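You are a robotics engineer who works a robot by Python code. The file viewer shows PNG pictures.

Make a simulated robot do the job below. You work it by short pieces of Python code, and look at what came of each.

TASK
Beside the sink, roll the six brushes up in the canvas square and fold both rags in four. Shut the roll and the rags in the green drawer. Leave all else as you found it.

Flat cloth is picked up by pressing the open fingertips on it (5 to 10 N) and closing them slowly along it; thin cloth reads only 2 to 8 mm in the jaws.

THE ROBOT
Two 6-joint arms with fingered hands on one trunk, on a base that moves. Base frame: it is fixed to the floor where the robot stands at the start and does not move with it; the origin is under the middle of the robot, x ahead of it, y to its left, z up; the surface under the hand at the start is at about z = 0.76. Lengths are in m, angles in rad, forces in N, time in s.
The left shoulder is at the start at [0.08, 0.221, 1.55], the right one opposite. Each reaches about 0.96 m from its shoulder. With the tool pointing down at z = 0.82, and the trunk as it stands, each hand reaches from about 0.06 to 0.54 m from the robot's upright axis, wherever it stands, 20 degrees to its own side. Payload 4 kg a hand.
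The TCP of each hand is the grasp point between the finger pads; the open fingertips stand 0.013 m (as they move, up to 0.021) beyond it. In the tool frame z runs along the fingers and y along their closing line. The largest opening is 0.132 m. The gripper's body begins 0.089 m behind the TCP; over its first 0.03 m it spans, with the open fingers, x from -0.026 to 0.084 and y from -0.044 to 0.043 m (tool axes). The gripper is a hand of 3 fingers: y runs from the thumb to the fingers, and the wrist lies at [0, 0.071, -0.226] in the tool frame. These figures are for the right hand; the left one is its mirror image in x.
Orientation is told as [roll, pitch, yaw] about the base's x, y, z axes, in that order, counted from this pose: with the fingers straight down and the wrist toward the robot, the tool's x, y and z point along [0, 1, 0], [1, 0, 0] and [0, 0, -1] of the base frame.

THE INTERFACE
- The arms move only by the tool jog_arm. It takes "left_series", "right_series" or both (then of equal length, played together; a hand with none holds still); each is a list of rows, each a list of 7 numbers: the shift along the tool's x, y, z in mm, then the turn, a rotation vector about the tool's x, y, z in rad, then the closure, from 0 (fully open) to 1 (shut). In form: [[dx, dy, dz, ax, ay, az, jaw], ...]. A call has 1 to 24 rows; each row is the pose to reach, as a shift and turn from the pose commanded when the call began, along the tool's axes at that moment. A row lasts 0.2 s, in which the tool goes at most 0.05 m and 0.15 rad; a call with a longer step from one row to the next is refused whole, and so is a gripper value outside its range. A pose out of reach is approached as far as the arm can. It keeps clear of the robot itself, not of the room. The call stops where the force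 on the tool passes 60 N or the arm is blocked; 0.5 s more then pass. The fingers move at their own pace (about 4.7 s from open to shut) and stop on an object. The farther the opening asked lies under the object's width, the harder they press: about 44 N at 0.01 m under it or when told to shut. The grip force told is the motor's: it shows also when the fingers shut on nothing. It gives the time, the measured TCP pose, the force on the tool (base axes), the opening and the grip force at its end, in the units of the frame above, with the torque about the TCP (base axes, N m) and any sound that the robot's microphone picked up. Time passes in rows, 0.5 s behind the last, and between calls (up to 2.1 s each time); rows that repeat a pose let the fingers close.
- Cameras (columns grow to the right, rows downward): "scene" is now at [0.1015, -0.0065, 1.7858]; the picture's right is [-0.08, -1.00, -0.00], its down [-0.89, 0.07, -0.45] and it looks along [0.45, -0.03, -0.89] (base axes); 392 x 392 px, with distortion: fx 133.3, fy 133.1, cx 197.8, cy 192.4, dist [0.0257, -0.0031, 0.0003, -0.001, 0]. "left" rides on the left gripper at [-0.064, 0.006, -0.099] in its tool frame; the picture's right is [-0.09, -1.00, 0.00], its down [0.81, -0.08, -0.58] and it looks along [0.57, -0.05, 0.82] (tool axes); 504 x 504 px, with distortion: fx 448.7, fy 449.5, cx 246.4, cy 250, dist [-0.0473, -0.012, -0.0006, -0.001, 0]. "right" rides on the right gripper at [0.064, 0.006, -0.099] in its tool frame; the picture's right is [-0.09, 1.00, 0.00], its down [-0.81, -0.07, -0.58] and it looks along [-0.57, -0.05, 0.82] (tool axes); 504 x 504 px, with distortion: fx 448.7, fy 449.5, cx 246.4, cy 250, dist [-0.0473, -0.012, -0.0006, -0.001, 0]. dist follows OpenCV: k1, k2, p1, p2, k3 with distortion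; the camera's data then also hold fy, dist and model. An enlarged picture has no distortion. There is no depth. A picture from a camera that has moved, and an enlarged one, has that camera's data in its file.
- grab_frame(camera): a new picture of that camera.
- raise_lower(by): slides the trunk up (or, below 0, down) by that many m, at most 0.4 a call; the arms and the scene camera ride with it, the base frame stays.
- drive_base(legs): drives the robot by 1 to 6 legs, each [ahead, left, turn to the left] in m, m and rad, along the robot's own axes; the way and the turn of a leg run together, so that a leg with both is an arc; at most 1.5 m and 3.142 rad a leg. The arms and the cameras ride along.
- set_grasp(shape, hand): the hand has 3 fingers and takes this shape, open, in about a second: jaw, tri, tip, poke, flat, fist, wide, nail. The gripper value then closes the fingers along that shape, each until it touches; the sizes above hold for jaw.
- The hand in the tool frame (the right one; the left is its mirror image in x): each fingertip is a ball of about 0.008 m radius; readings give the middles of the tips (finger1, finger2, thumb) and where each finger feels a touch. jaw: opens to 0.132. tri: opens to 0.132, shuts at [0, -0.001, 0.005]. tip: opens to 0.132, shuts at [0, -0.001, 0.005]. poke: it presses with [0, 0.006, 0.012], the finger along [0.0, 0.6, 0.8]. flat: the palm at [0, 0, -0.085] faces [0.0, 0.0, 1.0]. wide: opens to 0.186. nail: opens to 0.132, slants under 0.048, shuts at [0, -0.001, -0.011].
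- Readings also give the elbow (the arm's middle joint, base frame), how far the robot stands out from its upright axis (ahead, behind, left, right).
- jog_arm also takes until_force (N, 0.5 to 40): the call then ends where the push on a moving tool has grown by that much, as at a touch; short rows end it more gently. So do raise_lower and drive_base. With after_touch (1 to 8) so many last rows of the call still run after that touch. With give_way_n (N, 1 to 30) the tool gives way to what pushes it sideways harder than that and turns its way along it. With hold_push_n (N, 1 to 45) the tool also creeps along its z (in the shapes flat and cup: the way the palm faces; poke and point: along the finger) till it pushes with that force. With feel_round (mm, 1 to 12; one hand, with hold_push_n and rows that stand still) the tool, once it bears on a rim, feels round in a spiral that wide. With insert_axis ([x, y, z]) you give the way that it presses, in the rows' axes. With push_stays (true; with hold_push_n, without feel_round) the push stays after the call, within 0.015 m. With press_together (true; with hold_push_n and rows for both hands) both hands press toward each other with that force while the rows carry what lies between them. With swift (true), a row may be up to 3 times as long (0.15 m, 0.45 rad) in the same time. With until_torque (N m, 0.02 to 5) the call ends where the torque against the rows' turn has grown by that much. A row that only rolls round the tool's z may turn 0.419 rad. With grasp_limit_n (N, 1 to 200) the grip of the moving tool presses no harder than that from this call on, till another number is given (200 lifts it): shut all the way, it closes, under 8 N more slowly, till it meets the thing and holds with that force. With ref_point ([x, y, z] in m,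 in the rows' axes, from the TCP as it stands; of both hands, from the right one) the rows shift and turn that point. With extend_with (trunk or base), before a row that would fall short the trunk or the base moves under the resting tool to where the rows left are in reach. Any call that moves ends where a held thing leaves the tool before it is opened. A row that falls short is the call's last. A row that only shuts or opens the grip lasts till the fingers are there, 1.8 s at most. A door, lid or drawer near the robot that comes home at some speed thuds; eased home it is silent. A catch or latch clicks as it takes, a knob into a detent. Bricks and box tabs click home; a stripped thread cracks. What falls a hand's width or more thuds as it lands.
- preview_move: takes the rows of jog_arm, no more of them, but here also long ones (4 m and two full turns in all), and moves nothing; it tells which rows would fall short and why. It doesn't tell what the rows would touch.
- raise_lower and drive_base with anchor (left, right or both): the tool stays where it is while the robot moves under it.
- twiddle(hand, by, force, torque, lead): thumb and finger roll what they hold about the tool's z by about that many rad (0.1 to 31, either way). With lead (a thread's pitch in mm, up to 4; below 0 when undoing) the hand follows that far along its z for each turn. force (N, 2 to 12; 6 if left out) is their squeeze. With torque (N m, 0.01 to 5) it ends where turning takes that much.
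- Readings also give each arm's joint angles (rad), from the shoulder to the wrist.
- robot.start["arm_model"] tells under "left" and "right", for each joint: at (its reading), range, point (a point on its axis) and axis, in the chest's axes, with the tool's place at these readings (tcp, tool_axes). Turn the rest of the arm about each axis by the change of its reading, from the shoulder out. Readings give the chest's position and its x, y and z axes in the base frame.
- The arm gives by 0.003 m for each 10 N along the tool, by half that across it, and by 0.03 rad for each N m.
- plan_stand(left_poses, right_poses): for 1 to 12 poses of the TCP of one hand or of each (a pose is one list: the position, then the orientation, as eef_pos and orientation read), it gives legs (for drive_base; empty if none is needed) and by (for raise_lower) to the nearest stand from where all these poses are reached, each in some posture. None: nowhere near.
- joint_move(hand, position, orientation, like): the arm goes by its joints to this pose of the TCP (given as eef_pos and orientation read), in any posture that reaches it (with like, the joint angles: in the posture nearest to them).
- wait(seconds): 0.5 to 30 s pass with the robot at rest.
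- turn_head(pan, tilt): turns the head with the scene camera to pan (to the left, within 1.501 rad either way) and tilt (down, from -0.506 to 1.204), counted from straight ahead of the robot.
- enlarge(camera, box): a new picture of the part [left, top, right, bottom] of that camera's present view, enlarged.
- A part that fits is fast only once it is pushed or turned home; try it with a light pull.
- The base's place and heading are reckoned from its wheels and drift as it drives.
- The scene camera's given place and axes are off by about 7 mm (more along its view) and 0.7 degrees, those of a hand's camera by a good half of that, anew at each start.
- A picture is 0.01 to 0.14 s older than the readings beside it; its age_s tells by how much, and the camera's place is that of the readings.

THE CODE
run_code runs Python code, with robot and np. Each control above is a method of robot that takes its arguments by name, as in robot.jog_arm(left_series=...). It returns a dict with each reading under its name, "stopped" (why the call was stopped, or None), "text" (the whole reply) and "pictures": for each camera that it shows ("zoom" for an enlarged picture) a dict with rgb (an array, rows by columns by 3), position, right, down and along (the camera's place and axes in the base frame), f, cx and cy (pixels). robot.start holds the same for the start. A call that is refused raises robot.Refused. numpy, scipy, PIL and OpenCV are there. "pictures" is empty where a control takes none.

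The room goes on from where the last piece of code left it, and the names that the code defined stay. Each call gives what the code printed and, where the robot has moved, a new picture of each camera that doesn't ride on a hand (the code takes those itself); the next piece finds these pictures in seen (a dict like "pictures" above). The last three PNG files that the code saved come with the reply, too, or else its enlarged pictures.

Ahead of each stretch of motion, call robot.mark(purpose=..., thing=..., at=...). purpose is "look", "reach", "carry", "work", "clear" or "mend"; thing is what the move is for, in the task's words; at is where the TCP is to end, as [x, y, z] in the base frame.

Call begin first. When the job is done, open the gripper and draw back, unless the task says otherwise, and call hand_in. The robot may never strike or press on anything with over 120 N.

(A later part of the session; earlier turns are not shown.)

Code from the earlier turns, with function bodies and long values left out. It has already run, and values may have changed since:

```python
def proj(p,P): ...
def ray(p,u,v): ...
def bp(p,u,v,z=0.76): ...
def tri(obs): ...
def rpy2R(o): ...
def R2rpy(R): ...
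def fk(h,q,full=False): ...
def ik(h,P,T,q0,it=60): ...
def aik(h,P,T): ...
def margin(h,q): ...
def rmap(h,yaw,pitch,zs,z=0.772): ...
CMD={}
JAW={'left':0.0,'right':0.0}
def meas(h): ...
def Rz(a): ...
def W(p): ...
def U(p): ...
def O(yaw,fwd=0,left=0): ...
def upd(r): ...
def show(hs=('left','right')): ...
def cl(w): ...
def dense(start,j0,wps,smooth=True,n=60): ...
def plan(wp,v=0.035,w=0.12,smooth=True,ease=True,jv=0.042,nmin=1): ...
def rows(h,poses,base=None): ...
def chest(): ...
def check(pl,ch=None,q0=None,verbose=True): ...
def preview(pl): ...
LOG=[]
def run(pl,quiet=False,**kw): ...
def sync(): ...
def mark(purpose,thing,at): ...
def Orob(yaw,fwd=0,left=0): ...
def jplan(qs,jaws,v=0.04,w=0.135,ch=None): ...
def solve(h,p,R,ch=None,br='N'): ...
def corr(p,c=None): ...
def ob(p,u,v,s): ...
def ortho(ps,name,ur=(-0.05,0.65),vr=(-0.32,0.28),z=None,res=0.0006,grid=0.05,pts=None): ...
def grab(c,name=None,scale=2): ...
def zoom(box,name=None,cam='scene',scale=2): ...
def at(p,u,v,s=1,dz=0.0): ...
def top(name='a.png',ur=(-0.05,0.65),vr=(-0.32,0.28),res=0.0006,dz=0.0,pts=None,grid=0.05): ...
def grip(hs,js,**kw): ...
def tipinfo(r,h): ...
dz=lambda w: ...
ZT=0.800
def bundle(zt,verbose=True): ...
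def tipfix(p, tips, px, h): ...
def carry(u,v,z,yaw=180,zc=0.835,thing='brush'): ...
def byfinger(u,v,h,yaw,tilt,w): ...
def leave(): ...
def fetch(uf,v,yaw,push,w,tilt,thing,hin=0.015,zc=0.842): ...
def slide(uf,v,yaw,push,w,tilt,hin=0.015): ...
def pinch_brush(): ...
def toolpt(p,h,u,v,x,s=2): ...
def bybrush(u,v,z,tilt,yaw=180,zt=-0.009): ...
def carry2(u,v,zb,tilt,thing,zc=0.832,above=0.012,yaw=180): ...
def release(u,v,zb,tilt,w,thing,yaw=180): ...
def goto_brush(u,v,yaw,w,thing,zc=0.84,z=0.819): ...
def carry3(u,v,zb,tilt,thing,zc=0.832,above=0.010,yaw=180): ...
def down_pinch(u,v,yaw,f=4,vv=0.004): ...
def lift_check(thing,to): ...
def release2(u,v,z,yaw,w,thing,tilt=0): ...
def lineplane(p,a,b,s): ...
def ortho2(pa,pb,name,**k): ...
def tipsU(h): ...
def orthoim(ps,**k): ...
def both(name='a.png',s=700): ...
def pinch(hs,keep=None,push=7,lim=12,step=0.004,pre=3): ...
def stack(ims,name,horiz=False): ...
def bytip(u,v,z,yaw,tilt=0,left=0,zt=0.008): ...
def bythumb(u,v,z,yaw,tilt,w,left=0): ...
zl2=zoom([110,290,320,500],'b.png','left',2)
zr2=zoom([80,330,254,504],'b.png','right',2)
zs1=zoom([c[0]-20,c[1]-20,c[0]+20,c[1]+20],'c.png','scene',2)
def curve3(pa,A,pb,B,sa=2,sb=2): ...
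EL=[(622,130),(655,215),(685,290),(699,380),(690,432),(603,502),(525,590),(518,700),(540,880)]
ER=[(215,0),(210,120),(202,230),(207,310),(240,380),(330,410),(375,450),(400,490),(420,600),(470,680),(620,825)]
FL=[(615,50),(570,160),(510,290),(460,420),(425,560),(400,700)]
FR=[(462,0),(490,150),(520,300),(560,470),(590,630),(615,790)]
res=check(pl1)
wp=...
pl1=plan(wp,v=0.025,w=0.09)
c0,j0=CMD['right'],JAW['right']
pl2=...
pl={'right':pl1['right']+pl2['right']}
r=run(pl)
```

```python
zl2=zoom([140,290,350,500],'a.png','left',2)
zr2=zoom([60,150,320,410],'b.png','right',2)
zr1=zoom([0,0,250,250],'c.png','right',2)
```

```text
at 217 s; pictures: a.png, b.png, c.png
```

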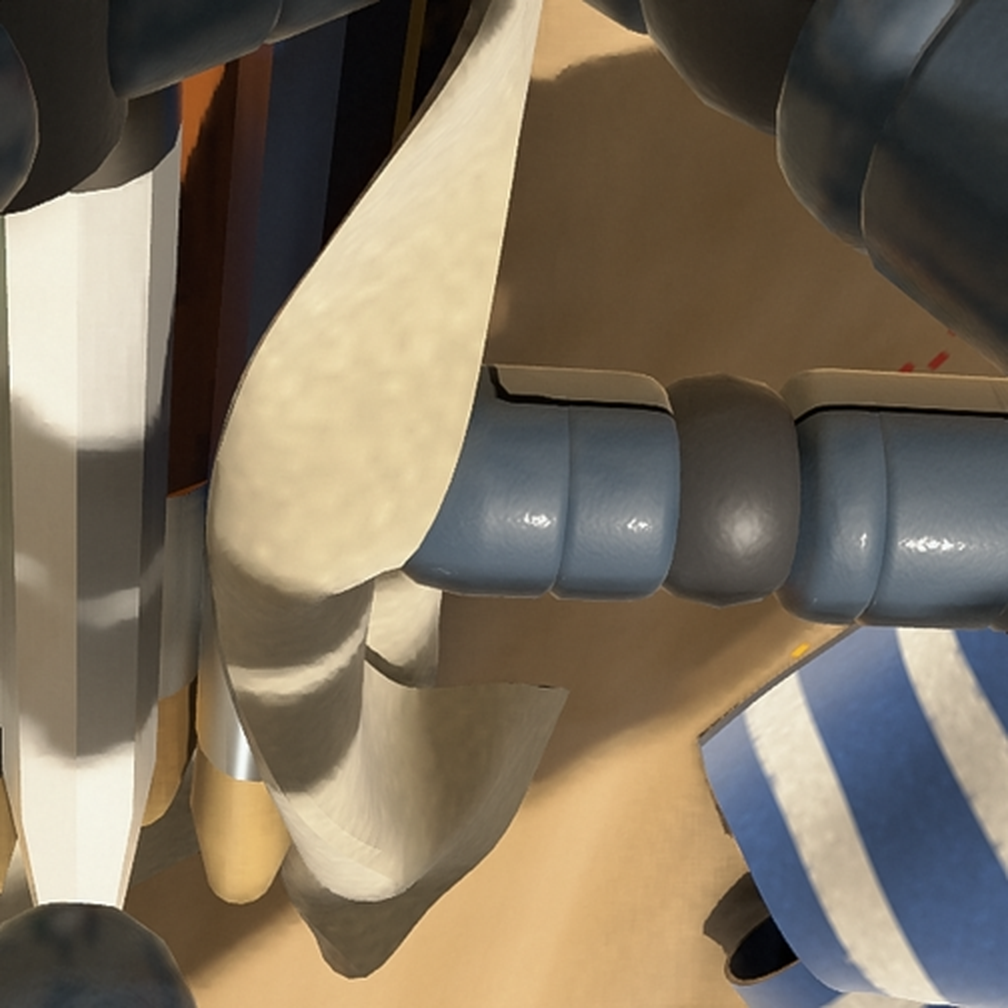

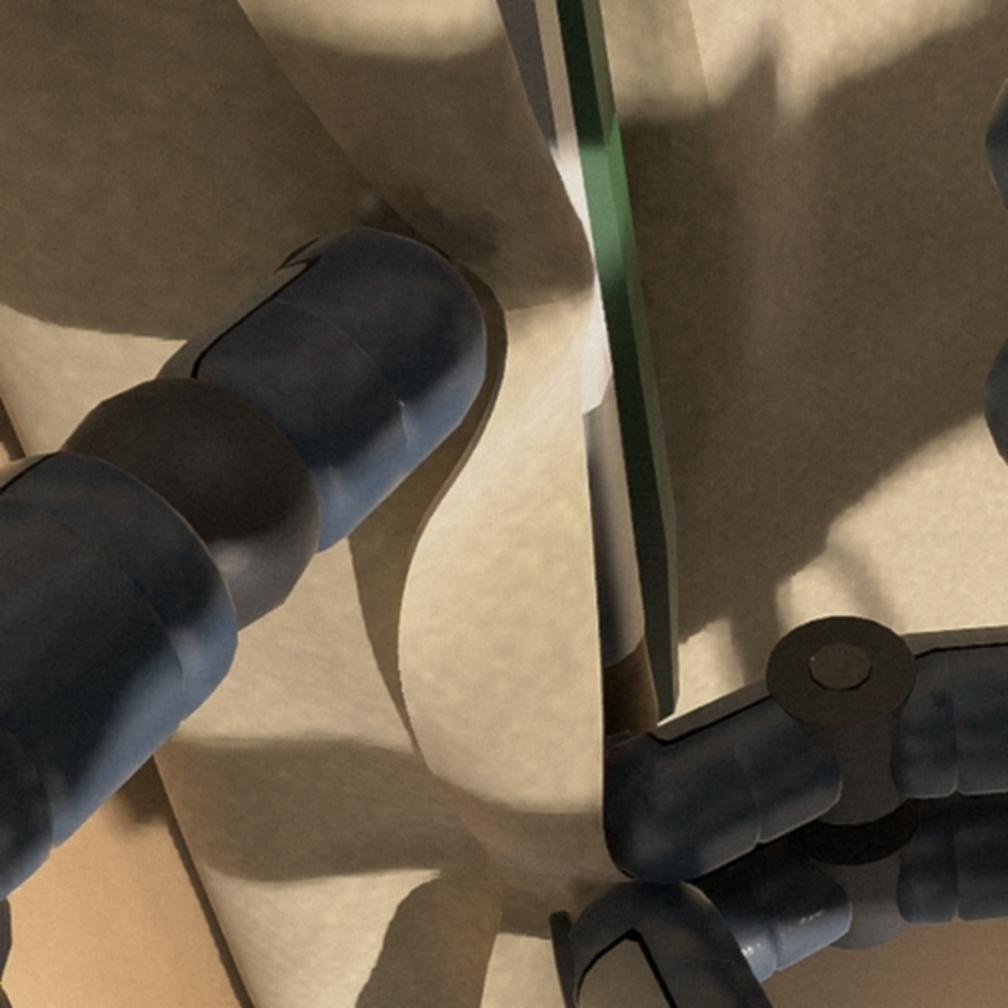

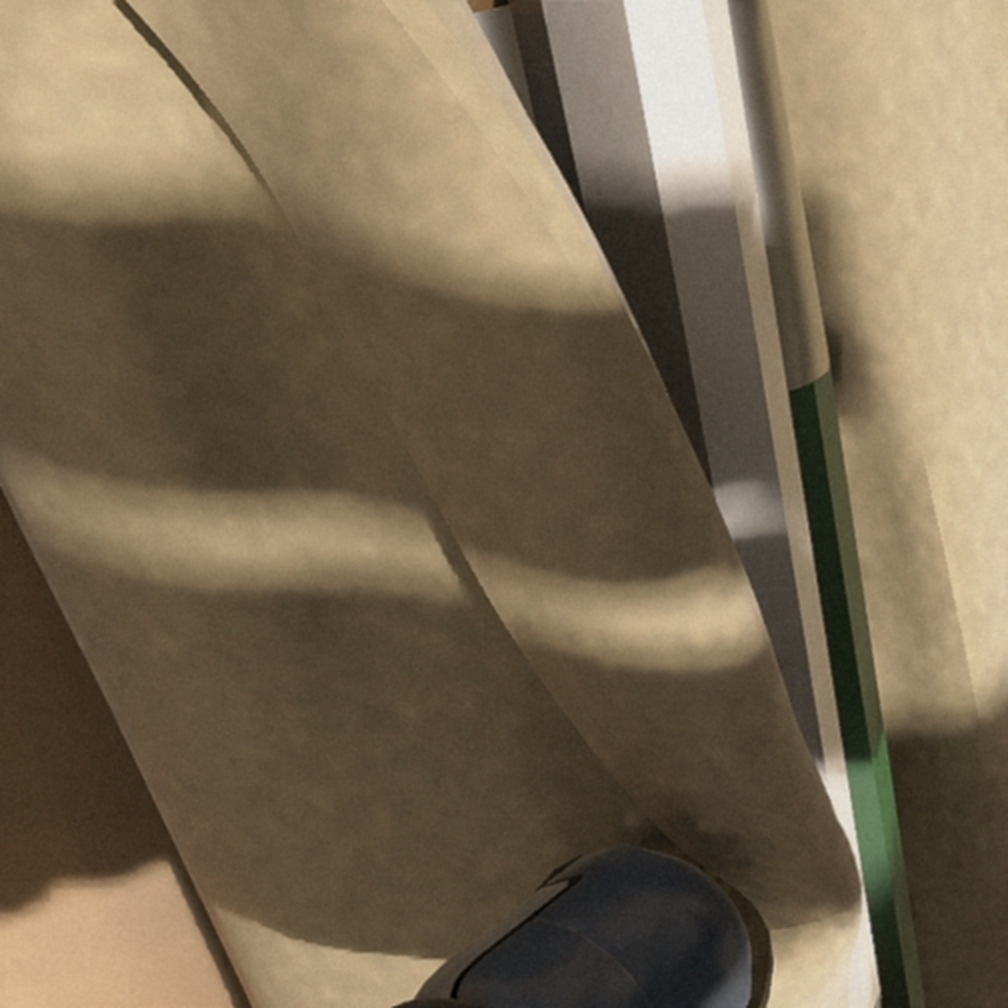

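```python
EL=[(535,50),(515,180),(495,300),(478,400),(455,480),(430,530),(405,567),(372,578),(366,650)]
ER=[(350,150),(420,235),(470,275),(498,300),(507,345),(495,400),(465,470),(425,530),(403,600),(400,680),(420,750),(470,830),(560,900)]
print('edge'); curve3(zl2,EL,zr2,ER)
FL=[(440,80),(380,175),(310,275),(250,365),(218,460),(210,540),(220,650),(250,750)]
FR=[(500,0),(550,140),(595,270),(583,380),(588,480),(598,600),(603,720),(605,850)]
print('fold'); curve3(zl2,FL,zr2,FR)
print(tipsU('right'))
def tipsUV(h):
    p,R=meas(h); return [np.round(U(p+R@np.array(t)),4) for t in ([0.0116,0.0272,0.0047],[-0.0118,0.027,0.004],[-0.0003,-0.0278,0.0042])]
for q in tipsUV('right'): print(q, np.round(proj(corr(zl2),W(q))*2), np.round(proj(corr(zr2),W(q))*2))
```

```text
edge
(535, 50) [([0.2618, 0.13, 0.8362], [401.0, 684.0], np.float64(0.2))]
(515, 180) [([0.2609, 0.1191, 0.8385], [403.0, 605.0], np.float64(0.2))]
(495, 300) [([0.2591, 0.11, 0.8417], [424.0, 535.0], np.float64(0.4))]
(478, 400) [([0.2569, 0.1035, 0.8452], [456.0, 484.0], np.float64(0.1))]
(455, 480) [([0.2547, 0.0976, 0.8474], [483.0, 427.0], np.float64(0.2))]
(430, 530) [([0.2529, 0.0932, 0.848], [500.0, 376.0], np.float64(0.1))]
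(405, 567) [([0.2582, 0.0751, 0.8398], [350.0, 150.0], np.float64(2.0)), ([0.2581, 0.0753, 0.8399], [352.0, 153.0], np.float64(2.0)), ([0.2538, 0.0841, 0.845], [456.0, 264.0], np.float64(0.0))]
(372, 578) []
(366, 650) []
fold
(440, 80) [([0.2468, 0.1398, 0.8457], [603.0, 745.0], np.float64(0.0))]
(380, 175) [([0.245, 0.1301, 0.8437], [600.0, 651.0], np.float64(0.3))]
(310, 275) [([0.2428, 0.1183, 0.8408], [592.0, 528.0], np.float64(0.2))]
(250, 365) [([0.2407, 0.1068, 0.8381], [584.0, 403.0], np.float64(0.0))]
(218, 460) [([0.239, 0.097, 0.8383], [591.0, 305.0], np.float64(0.3))]
(210, 540) [([0.2398, 0.0859, 0.8376], [567.0, 190.0], np.float64(0.2))]
(220, 650) []
(250, 750) []
[array([0.21444084, 0.07574274, 0.87124473]), array([0.21394981, 0.09912405, 0.87232323]), array([0.25876667, 0.09051539, 0.83987836])]
[0.2144 0.0757 0.8712] [  45. 1172.] [1093.  126.]
[0.2139 0.0991 0.8723] [  63. 1014.] [1085.  394.]
[0.2588 0.0905 0.8399] [440. 448.] [379. 329.]
at 217 s; pictures: none, as the robot has not moved
```

```python
wp={'right':[bythumb(0.251,0.091,0.839,183,-32,0.028),bythumb(0.249,0.091,0.839,183,-28,0.012),bythumb(0.249,0.091,0.839,183,-26,0.0)]}
pl=plan(wp,v=0.006,w=0.04,jv=0.038,ease=False); pl['right']+= [pl['right'][-1]]*2; check(pl)
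mark('mend','canvas square',pl['right'][-1][0])
r=run(pl,grasp_limit_n=12); tipinfo(r,'right')
L,R_=both('b.png')
```

```text
right 10 rows; maxerr 0.0002 bad [] maxdq 0.05 minmargin 0.33 qend [-0.54  0.64  0.    1.15 -0.09 -1.56 -2.66] elbow zmin 1.04
right joints allow a turn about the tool's z of: [1.222, -0.349]
right uvz [0.2428 0.0907 0.8465] rpy [  -1.6  -25.8 -176.4] F [0.5, -1.1, -1.1] w 0.0 g 10.1 q [-0.55, 0.634, 0.0, 1.169, -0.096, -1.571, -2.656]
t 219.7 stopped None chest [0.0202, -0.1369, 1.3198]
right tips z-ZT [0.0424, 0.0418, 0.0388] tool [[0.0124, 0.0036, 0.0059], [-0.0121, 0.0037, 0.0073], [-0.0001, -0.0056, 0.0059]] touch None meanF [0.4, -0.86, -1.19]
at 220 s; pictures: scene, b.png
```

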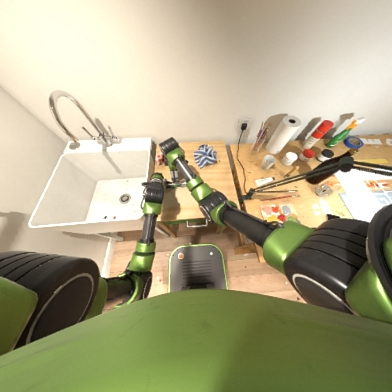

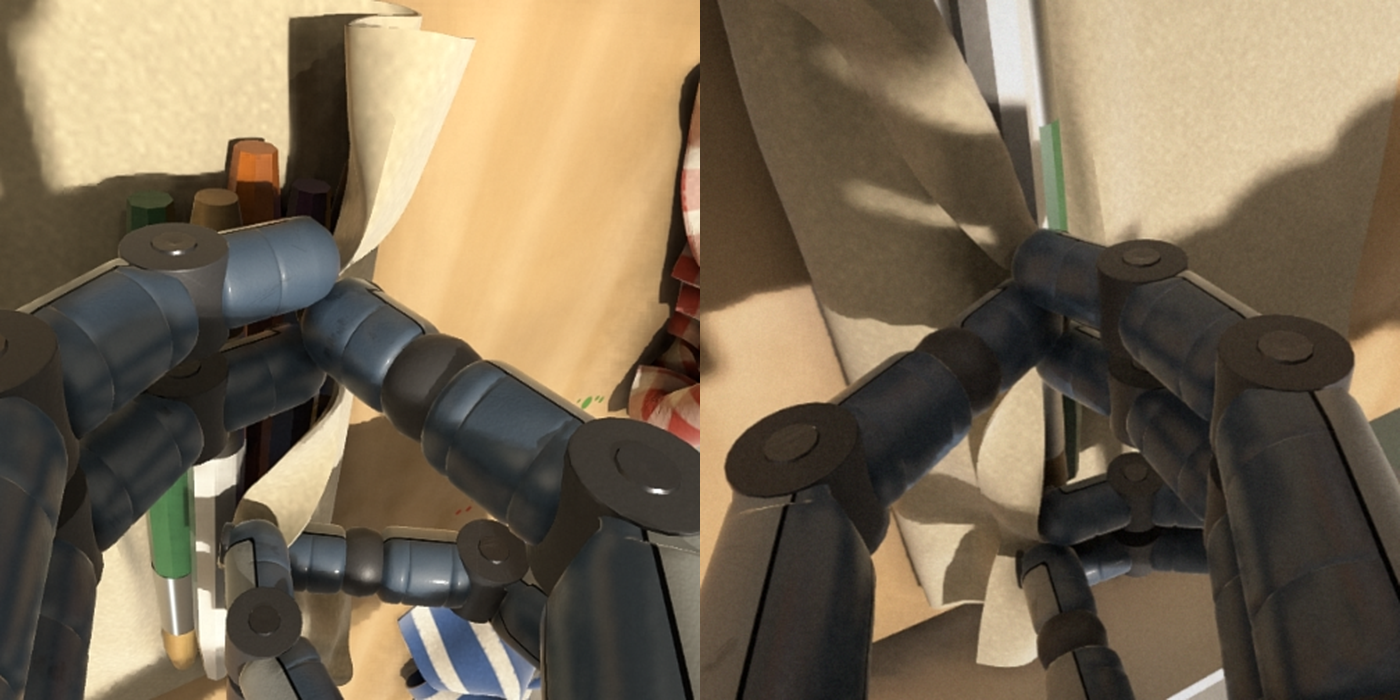

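```python
zl2=zoom([130,280,300,450],'a.png','left',2)
zr2=zoom([150,230,310,390],'b.png','right',2)
zr1=zoom([120,90,290,260],'c.png','right',2)
print(LOG[-1])
```

```text
time: 219.7
left_eef_pos: [0.5464, 0.0978, 0.8472]
left_orientation: [0.037, 0.52, -2.937]
left_ft_force: [0.5, 0.1, 0.2]
left_mean force: [0.55, 0.17, 0.22]
left_wrist_torque: [-0.02, 0.1, 0.01]
left_width: 0.0042
left_gripper_force: 11.9
left_shape: jaw
left_fingertips: [[-0.0128, 0.0063, 0.0032], [0.0131, 0.0069, 0.0038], [0.0, -0.0047, 0.0014]]
left_joint angles: [-0.188, -0.194, 0.0, 2.063, -0.365, -0.689, -2.737]
left_elbow: [0.035, 0.093, 0.945]
right_eef_pos: [0.5567, 0.021, 0.8465]
right_orientation: [-0.028, -0.45, -2.955]
right_ft_force: [0.5, -1.1, -1.1]
right_mean force: [0.4, -0.86, -1.19]
right_wrist_torque: [0.18, 0.11, -0.06]
right_width: 0.0
right_gripper_force: 10.1
right_shape: jaw
right_fingertips: [[0.0124, 0.0036, 0.0059], [-0.0121, 0.0037, 0.0073], [-0.0001, -0.0056, 0.0059]]
right_joint angles: [-0.55, 0.634, 0.0, 1.169, -0.096, -1.571, -2.656]
right_elbow: [0.321, -0.191, 1.04]
right joints allow a turn about the tool's z of: [1.222, -0.349]
trunk travel left (down, up): [-0.572, 0.268]
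robot x, y, heading: [0.0159, -0.1353, 0.116]
stands out: [0.66, 0.29, 0.31, 0.32]
chest position: [0.0202, -0.1369, 1.3198]
chest axes: [[0.9929, 0.1189, -0.0023], [-0.1189, 0.9929, -0.0008], [0.0022, 0.001, 1.0]]
head pan, tilt: [-0.077, 1.096]
at 220 s; pictures: a.png, b.png, c.png
```

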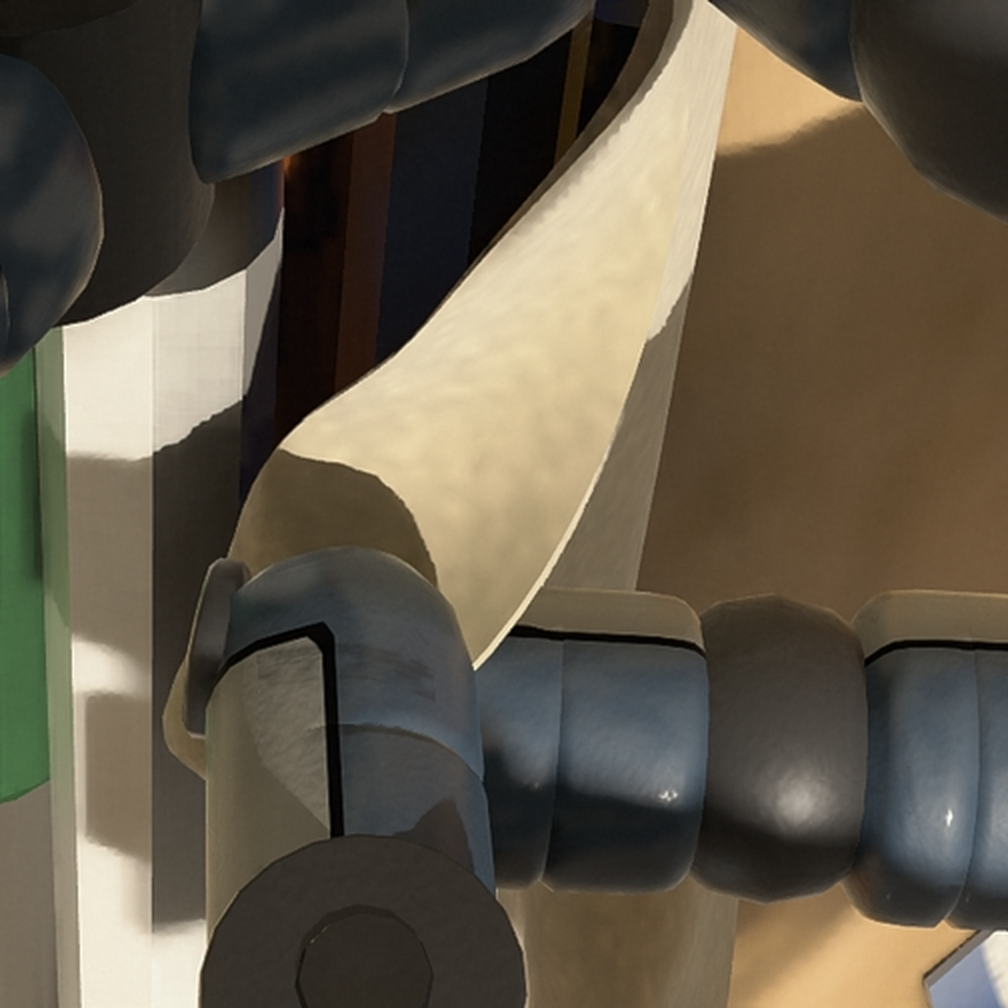

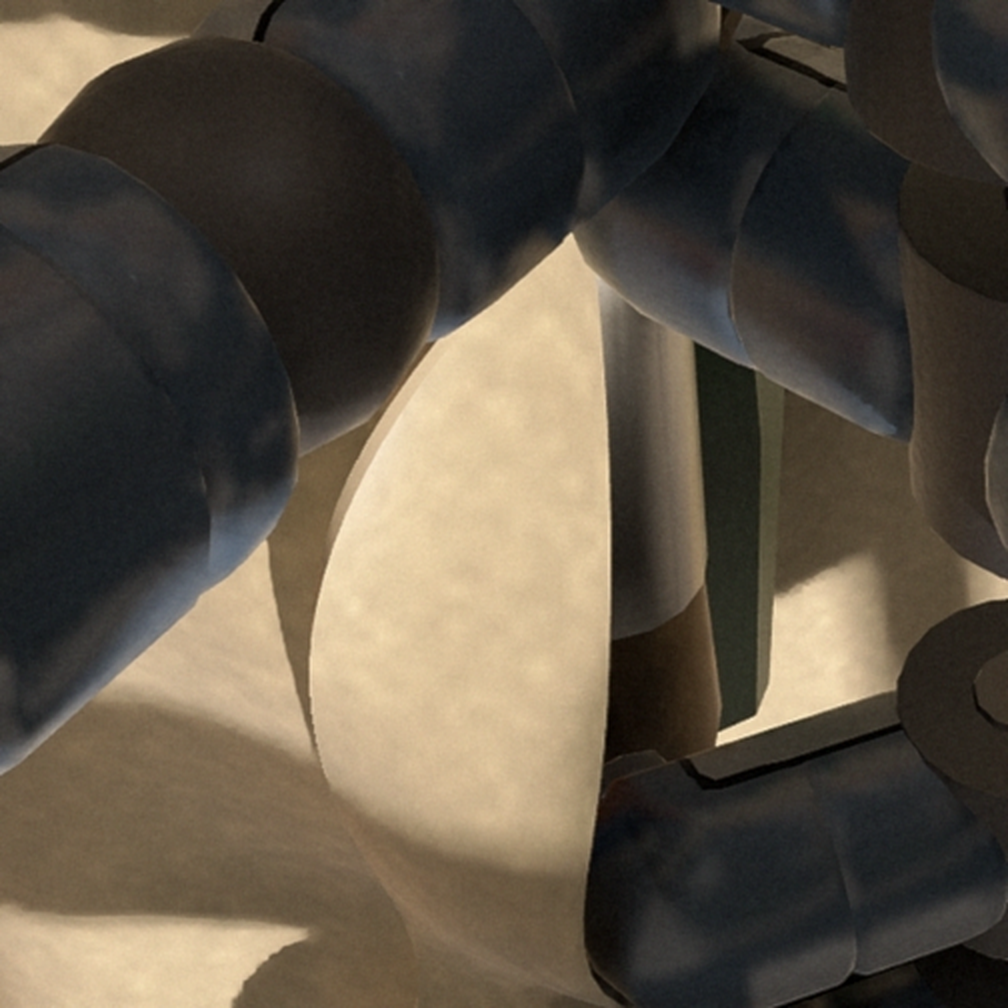

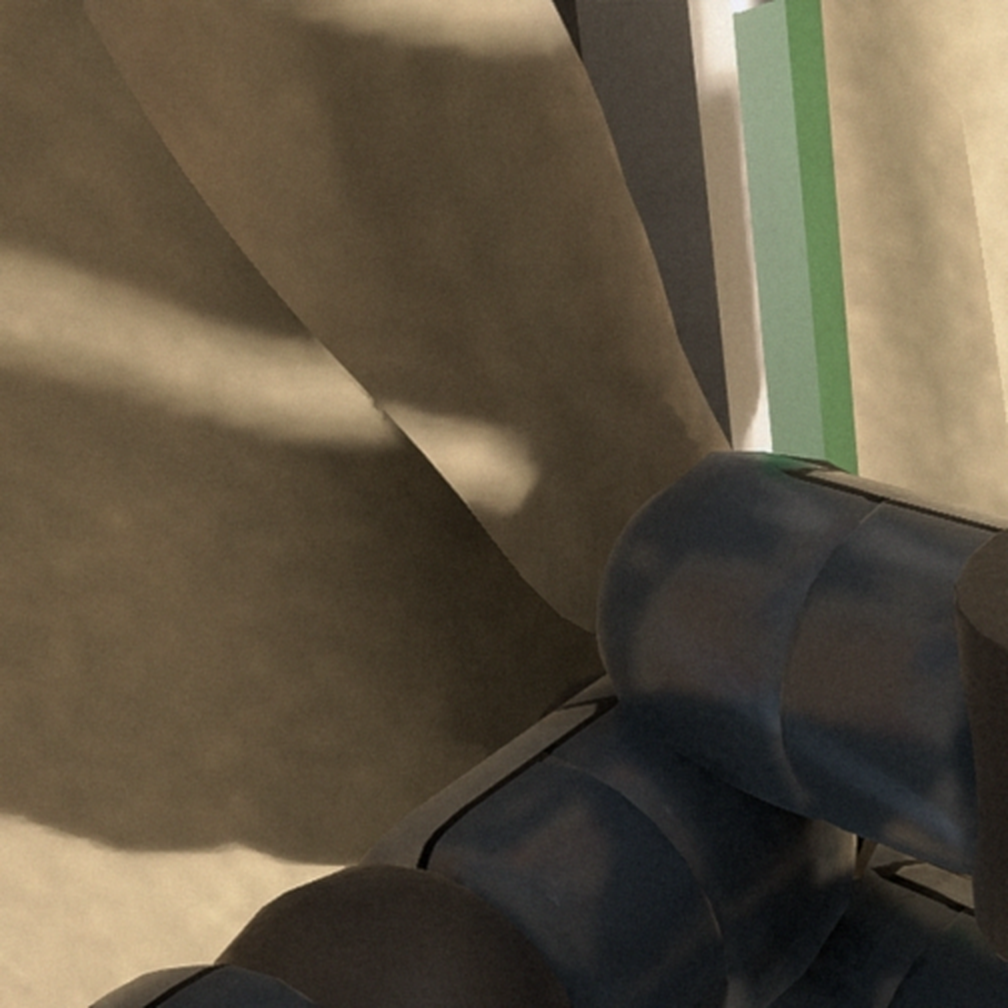

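```python
wp={'right':[bytip(0.233,0.090,0.8405,183,-20,3)+(1.0,),bytip(0.224,0.089,0.8375,183,-14,6)+(1.0,)],
    'left':[bytip(0.243,0.168,0.839,-176,32)+(JAW['left'],),bytip(0.240,0.168,0.838,-176,34)+(JAW['left'],)]}
print(np.round(U(CMD['right'][0]+CMD['right'][1]@np.array([0,0,0.008])),4))
pl=plan(wp,v=0.005,w=0.05); check(pl); preview(pl)
mark('work','canvas square',pl['right'][-1][0])
r=run(pl); tipinfo(r,'right')
L,R_=both('b.png')
zl2=zoom([90,280,310,500],'a.png','left',2)
```

```text
[0.2393 0.0905 0.8393]
right 6 rows; maxerr 0.0001 bad [] maxdq 0.08 minmargin 0.35 qend [-0.57  0.44  0.    1.49 -0.13 -1.47 -2.61] elbow zmin 1.00
left 6 rows; maxerr 0.0002 bad [] maxdq 0.02 minmargin 0.27 qend [-0.2  -0.24  0.    2.05 -0.45 -0.58 -2.65] elbow zmin 0.94
min wrist dist 0.210
every row is in reach
left fingertips at the last pose, as now bent (base frame): [[0.535, 0.108, 0.838], [0.539, 0.084, 0.838], [0.545, 0.098, 0.847]]
right fingertips at the last pose, as now bent (base frame): [[0.54, 0.005, 0.839], [0.534, 0.028, 0.842], [0.544, 0.017, 0.84]]
left joints allow a turn about the tool's z of: [0.175, -1.745] | right joints allow a turn about the tool's z of: [1.222, -0.349]
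right uvz [0.2255 0.0882 0.8453] rpy [  -6.9  -13.5 -176.2] F [0.4, 0.6, -1.3] w 0.0 g 11.8 q [-0.571, 0.429, 0.0, 1.504, -0.136, -1.475, -2.604]
left uvz [0.2355 0.1681 0.8447] rpy [   2.7   34.1 -175.1] F [0.2, 0.5, 0.8] w 0.0042 g 12.2 q [-0.199, -0.248, 0.0, 2.063, -0.456, -0.576, -2.641]
t 221.7 stopped None chest [0.0196, -0.1372, 1.3198]
right tips z-ZT [0.0398, 0.0414, 0.0406] tool [[0.0114, 0.0008, 0.0045], [-0.0125, 0.0027, 0.0062], [0.0, -0.0053, 0.0036]] touch None meanF None
at 222 s; pictures: scene, b.png, a.png
```

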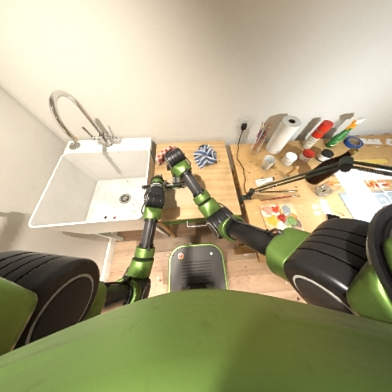

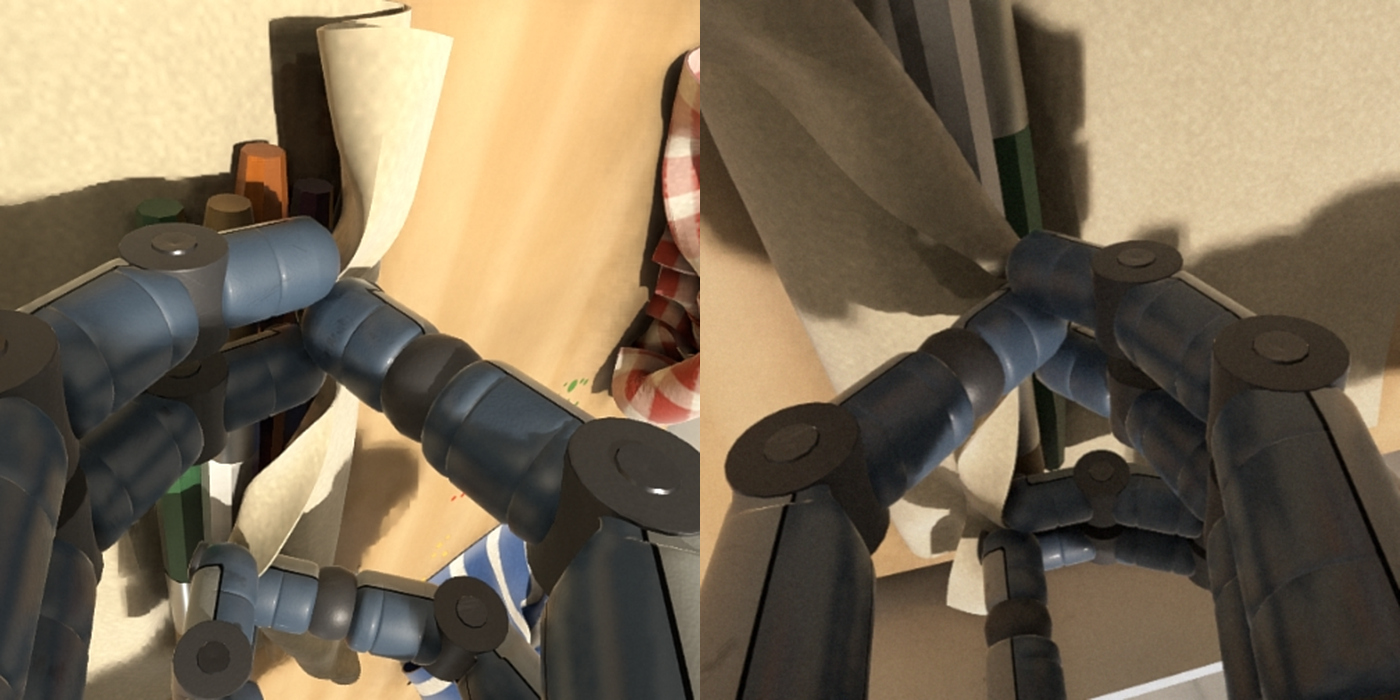

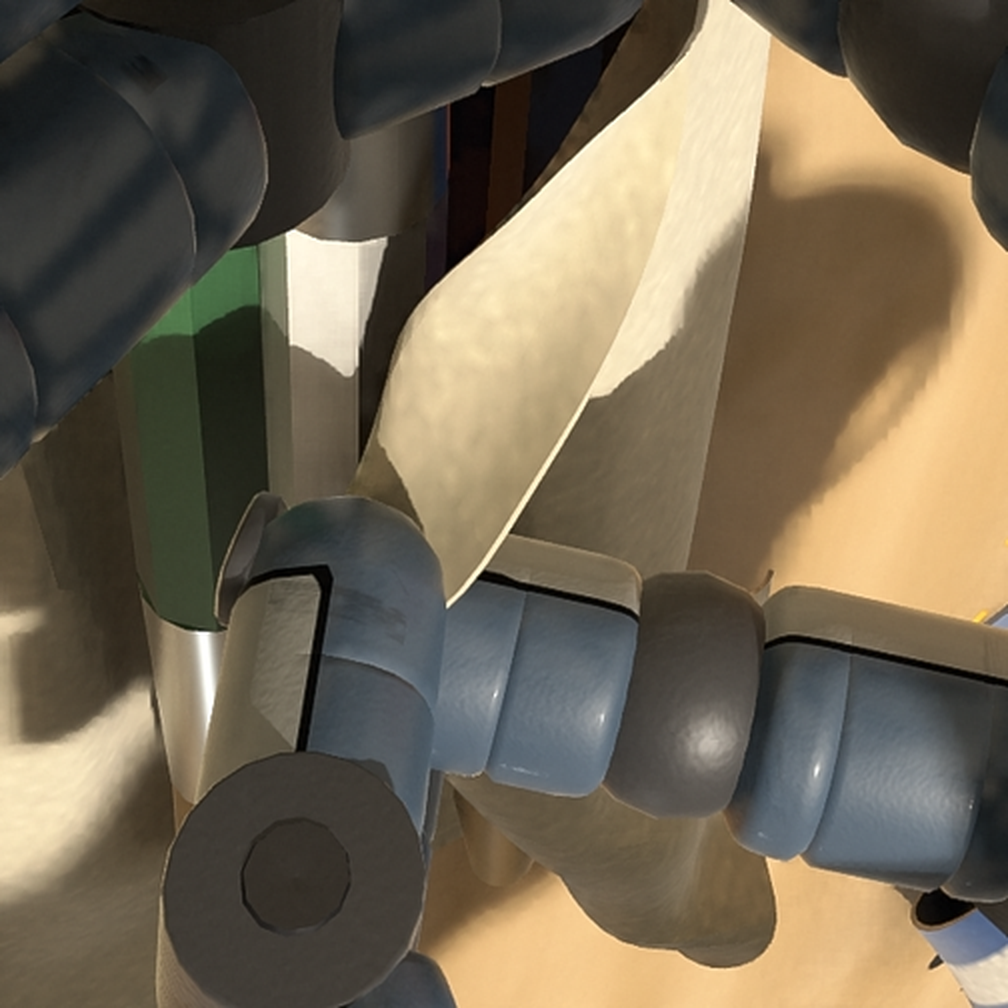

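```python
def byfing(u,v,z,yaw,tilt,w,left=0):
    R=O(yaw,tilt,left); return (W([u,v,z])-R@np.array([0,w/2+0.008,0.005]),R,cl(w))
for h in ('left','right'):
    p,R=CMD[h]; print(h,'fingers',np.round(U(p+R@np.array([0,0.008,0.005])),4),'thumb',np.round(U(p+R@np.array([0,-0.0088,0.004])),4))
w0=0.024
wp={'left':[byfing(0.231,0.168,0.837,-176,33,0.008),byfing(0.228,0.168,0.838,-176,31,0.02),byfing(0.205,0.168,0.840,-176,24,w0),byfing(0.16,0.169,0.842,-176,12,w0),byfing(0.09,0.170,0.832,-176,0.5,w0)],
    'right':[bythumb(0.231,0.089,0.8395,183,-13,0.008,6),bythumb(0.229,0.089,0.839,183,-12,0.02,6),bythumb(0.208,0.085,0.833,183,-10,w0,6),byfing(0.14,0.055,0.838,182,-5,w0,3),byfing(0.10,0.015,0.832,181,0.5,w0,0)]}
pl=plan(wp,v=0.022,w=0.08,jv=0.036); res=check(pl); preview(pl)
print([round(float(np.linalg.norm(a[4]-b[4])),3) for a,b in zip(res['left'],res['right'])])
```

```text
left fingers [0.2317 0.1674 0.836 ] thumb [0.245  0.1686 0.8462]
right fingers [0.217  0.0882 0.8423] thumb [0.2335 0.0892 0.8393]
left 13 rows; maxerr 0.0001 bad [] maxdq 0.11 minmargin 0.11 qend [-0.2  -0.23  0.    2.26 -0.18 -1.34 -2.89] elbow zmin 0.94
right 13 rows; maxerr 0.0002 bad [] maxdq 0.06 minmargin 0.40 qend [-0.7   0.01  0.    2.01 -0.42 -1.45 -2.54] elbow zmin 0.95
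min wrist dist 0.134
every row is in reach
left fingertips at the last pose, as now bent (base frame): [[0.407, 0.095, 0.834], [0.411, 0.072, 0.833], [0.42, 0.086, 0.836]]
right fingertips at the last pose, as now bent (base frame): [[0.445, -0.081, 0.832], [0.439, -0.058, 0.831], [0.449, -0.068, 0.833]]
[0.206, 0.198, 0.191, 0.184, 0.175, 0.156, 0.142, 0.136, 0.134, 0.137, 0.142, 0.149, 0.153]
at 222 s; pictures: scene
```

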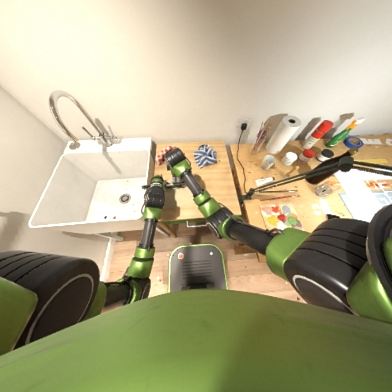

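```python
wp={'left':[byfing(0.231,0.168,0.8365,-176,33,0.008),byfing(0.228,0.168,0.838,-176,31,0.02),byfing(0.205,0.168,0.840,-176,24,w0),byfing(0.16,0.169,0.842,-176,12,w0),byfing(0.09,0.170,0.832,-176,0.5,w0)],
    'right':[bythumb(0.2325,0.089,0.8395,183,-13,0.008,7),bythumb(0.229,0.089,0.839,183,-12,0.02,9),bythumb(0.208,0.083,0.833,183,-10,w0,11),byfing(0.14,0.048,0.838,182,-5,w0,6),byfing(0.10,0.015,0.832,181,0.5,w0,0)]}
pl=plan(wp,v=0.022,w=0.08,jv=0.036); res=check(pl)
mark('reach','canvas square',pl['right'][-1][0])
r=run(pl)
L,R_=both('b.png')
zs=top('a.png',ur=(0.0,0.40),vr=(-0.08,0.26),res=0.0004)
```

```text
left 13 rows; maxerr 0.0002 bad [] maxdq 0.11 minmargin 0.11 qend [-0.2  -0.23  0.    2.26 -0.18 -1.34 -2.89] elbow zmin 0.94
right 13 rows; maxerr 0.0002 bad [] maxdq 0.07 minmargin 0.40 qend [-0.7   0.01  0.    2.01 -0.42 -1.45 -2.54] elbow zmin 0.95
min wrist dist 0.151
left joints allow a turn about the tool's z of: [0.0, -1.222] | right joints allow a turn about the tool's z of: [0.873, -0.349]
left uvz [0.1096 0.1717 0.8372] rpy [ 1.000e-01  4.000e-01 -1.761e+02] F [-1.1, 0.3, 0.0] w 0.0243 g 0.1 q [-0.19, -0.237, 0.0, 2.265, -0.173, -1.34, -2.897]
right uvz [0.1199 0.0151 0.8373] rpy [   0.     0.5 -179.2] F [0.3, 1.1, 0.1] w 0.0246 g 0.0 q [-0.705, 0.009, 0.0, 2.021, -0.428, -1.456, -2.532]
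t 224.8 stopped None chest [0.019, -0.1375, 1.3198]
at 225 s; pictures: scene, b.png, a.png
```

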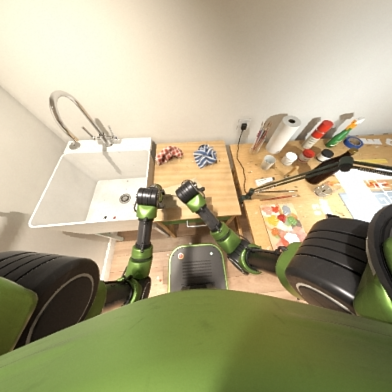

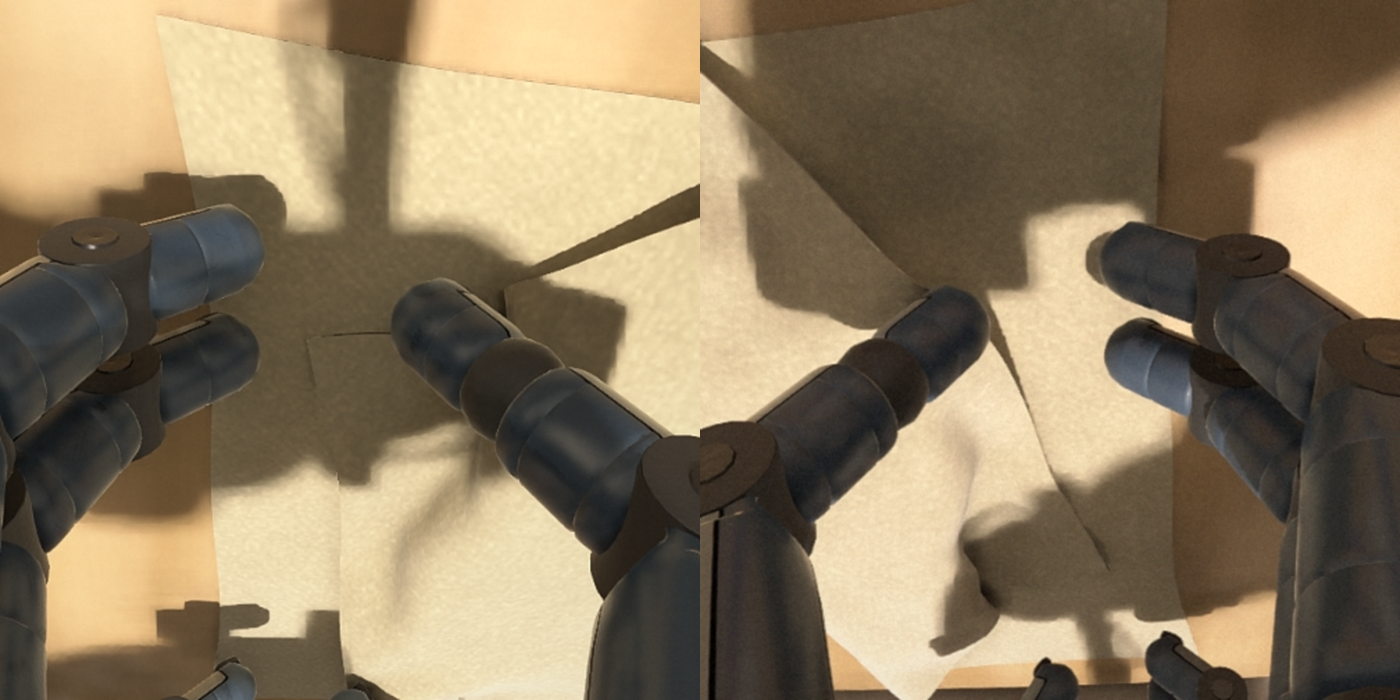

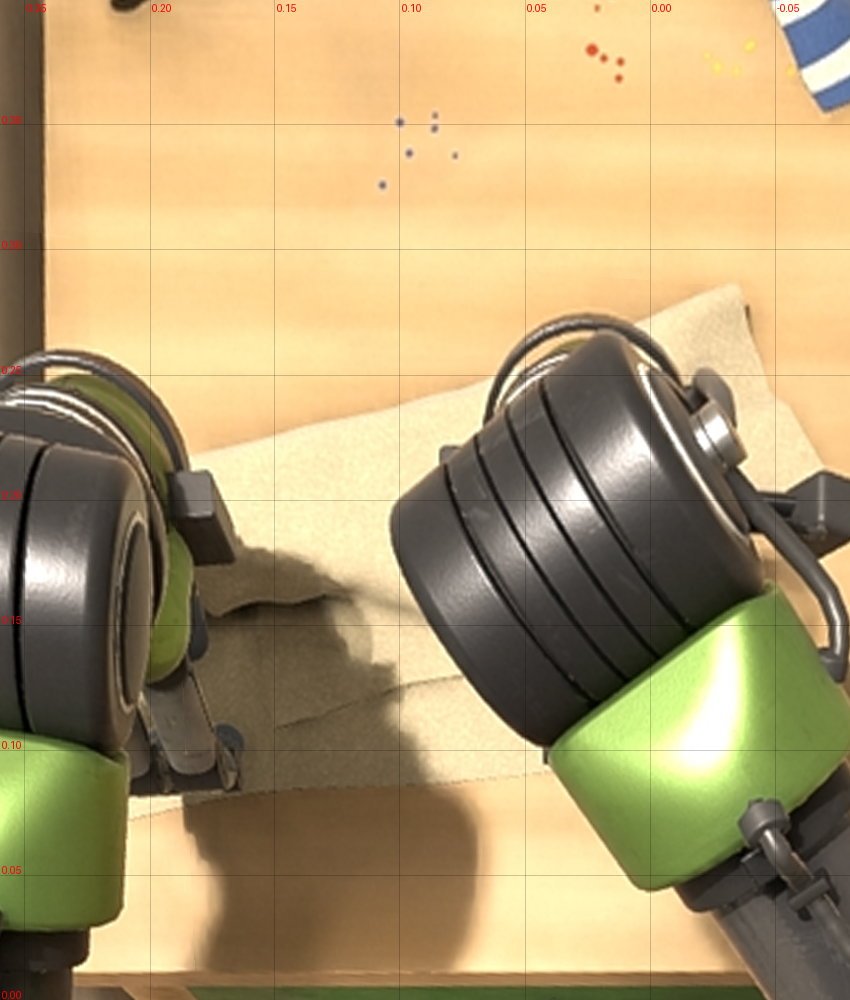

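```python
L=grab('left','a.png',2); R_=grab('right','b.png',2)
sc=grab('scene'); c=proj(corr(sc),W([0.17,0.09,0.81]))
zs1=zoom([c[0]-36,c[1]-36,c[0]+36,c[1]+36],'c.png','scene',3)
print(LOG[-1][:1500])
```

```text
time: 224.8
left_eef_pos: [0.4145, 0.0849, 0.8372]
left_orientation: [0.002, 0.007, -2.95]
left_ft_force: [-1.1, 0.3, 0.0]
left_wrist_torque: [-0.05, -0.17, -0.03]
left_width: 0.0243
left_gripper_force: 0.1
left_shape: jaw
left_fingertips: [[-0.0119, 0.0193, 0.0046], [0.0117, 0.0203, 0.0045], [-0.0003, -0.0217, 0.0044]]
left_joint angles: [-0.19, -0.237, 0.0, 2.265, -0.173, -1.34, -2.897]
left_elbow: [0.019, 0.094, 0.947]
right_eef_pos: [0.4441, -0.0692, 0.8373]
right_orientation: [0.0, 0.009, -3.004]
right_ft_force: [0.3, 1.1, 0.1]
right_wrist_torque: [-0.14, 0.05, -0.04]
right_width: 0.0246
right_gripper_force: 0.0
right_shape: jaw
right_fingertips: [[0.0119, 0.0189, 0.0047], [-0.0129, 0.0179, 0.0051], [0.0004, -0.0207, 0.0044]]
right_joint angles: [-0.705, 0.009, 0.0, 2.021, -0.428, -1.456, -2.532]
right_elbow: [0.151, -0.318, 0.945]
left joints allow a turn about the tool's z of: [0.0, -1.222]
right joints allow a turn about the tool's z of: [0.873, -0.349]
trunk travel left (down, up): [-0.572, 0.268]
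robot x, y, heading: [0.0159, -0.1353, 0.116]
stands out: [0.5, 0.29, 0.3, 0.32]
chest position: [0.019, -0.1375, 1.3198]
chest axes: [[0.9929, 0.1189, -0.0014], [-0.1189, 0.9929, -0.0004], [0.0013, 0.0006, 1.0]]
head pan, tilt: [-0.077, 1.096]
at 225 s; pictures: a.png, b.png, c.png
```

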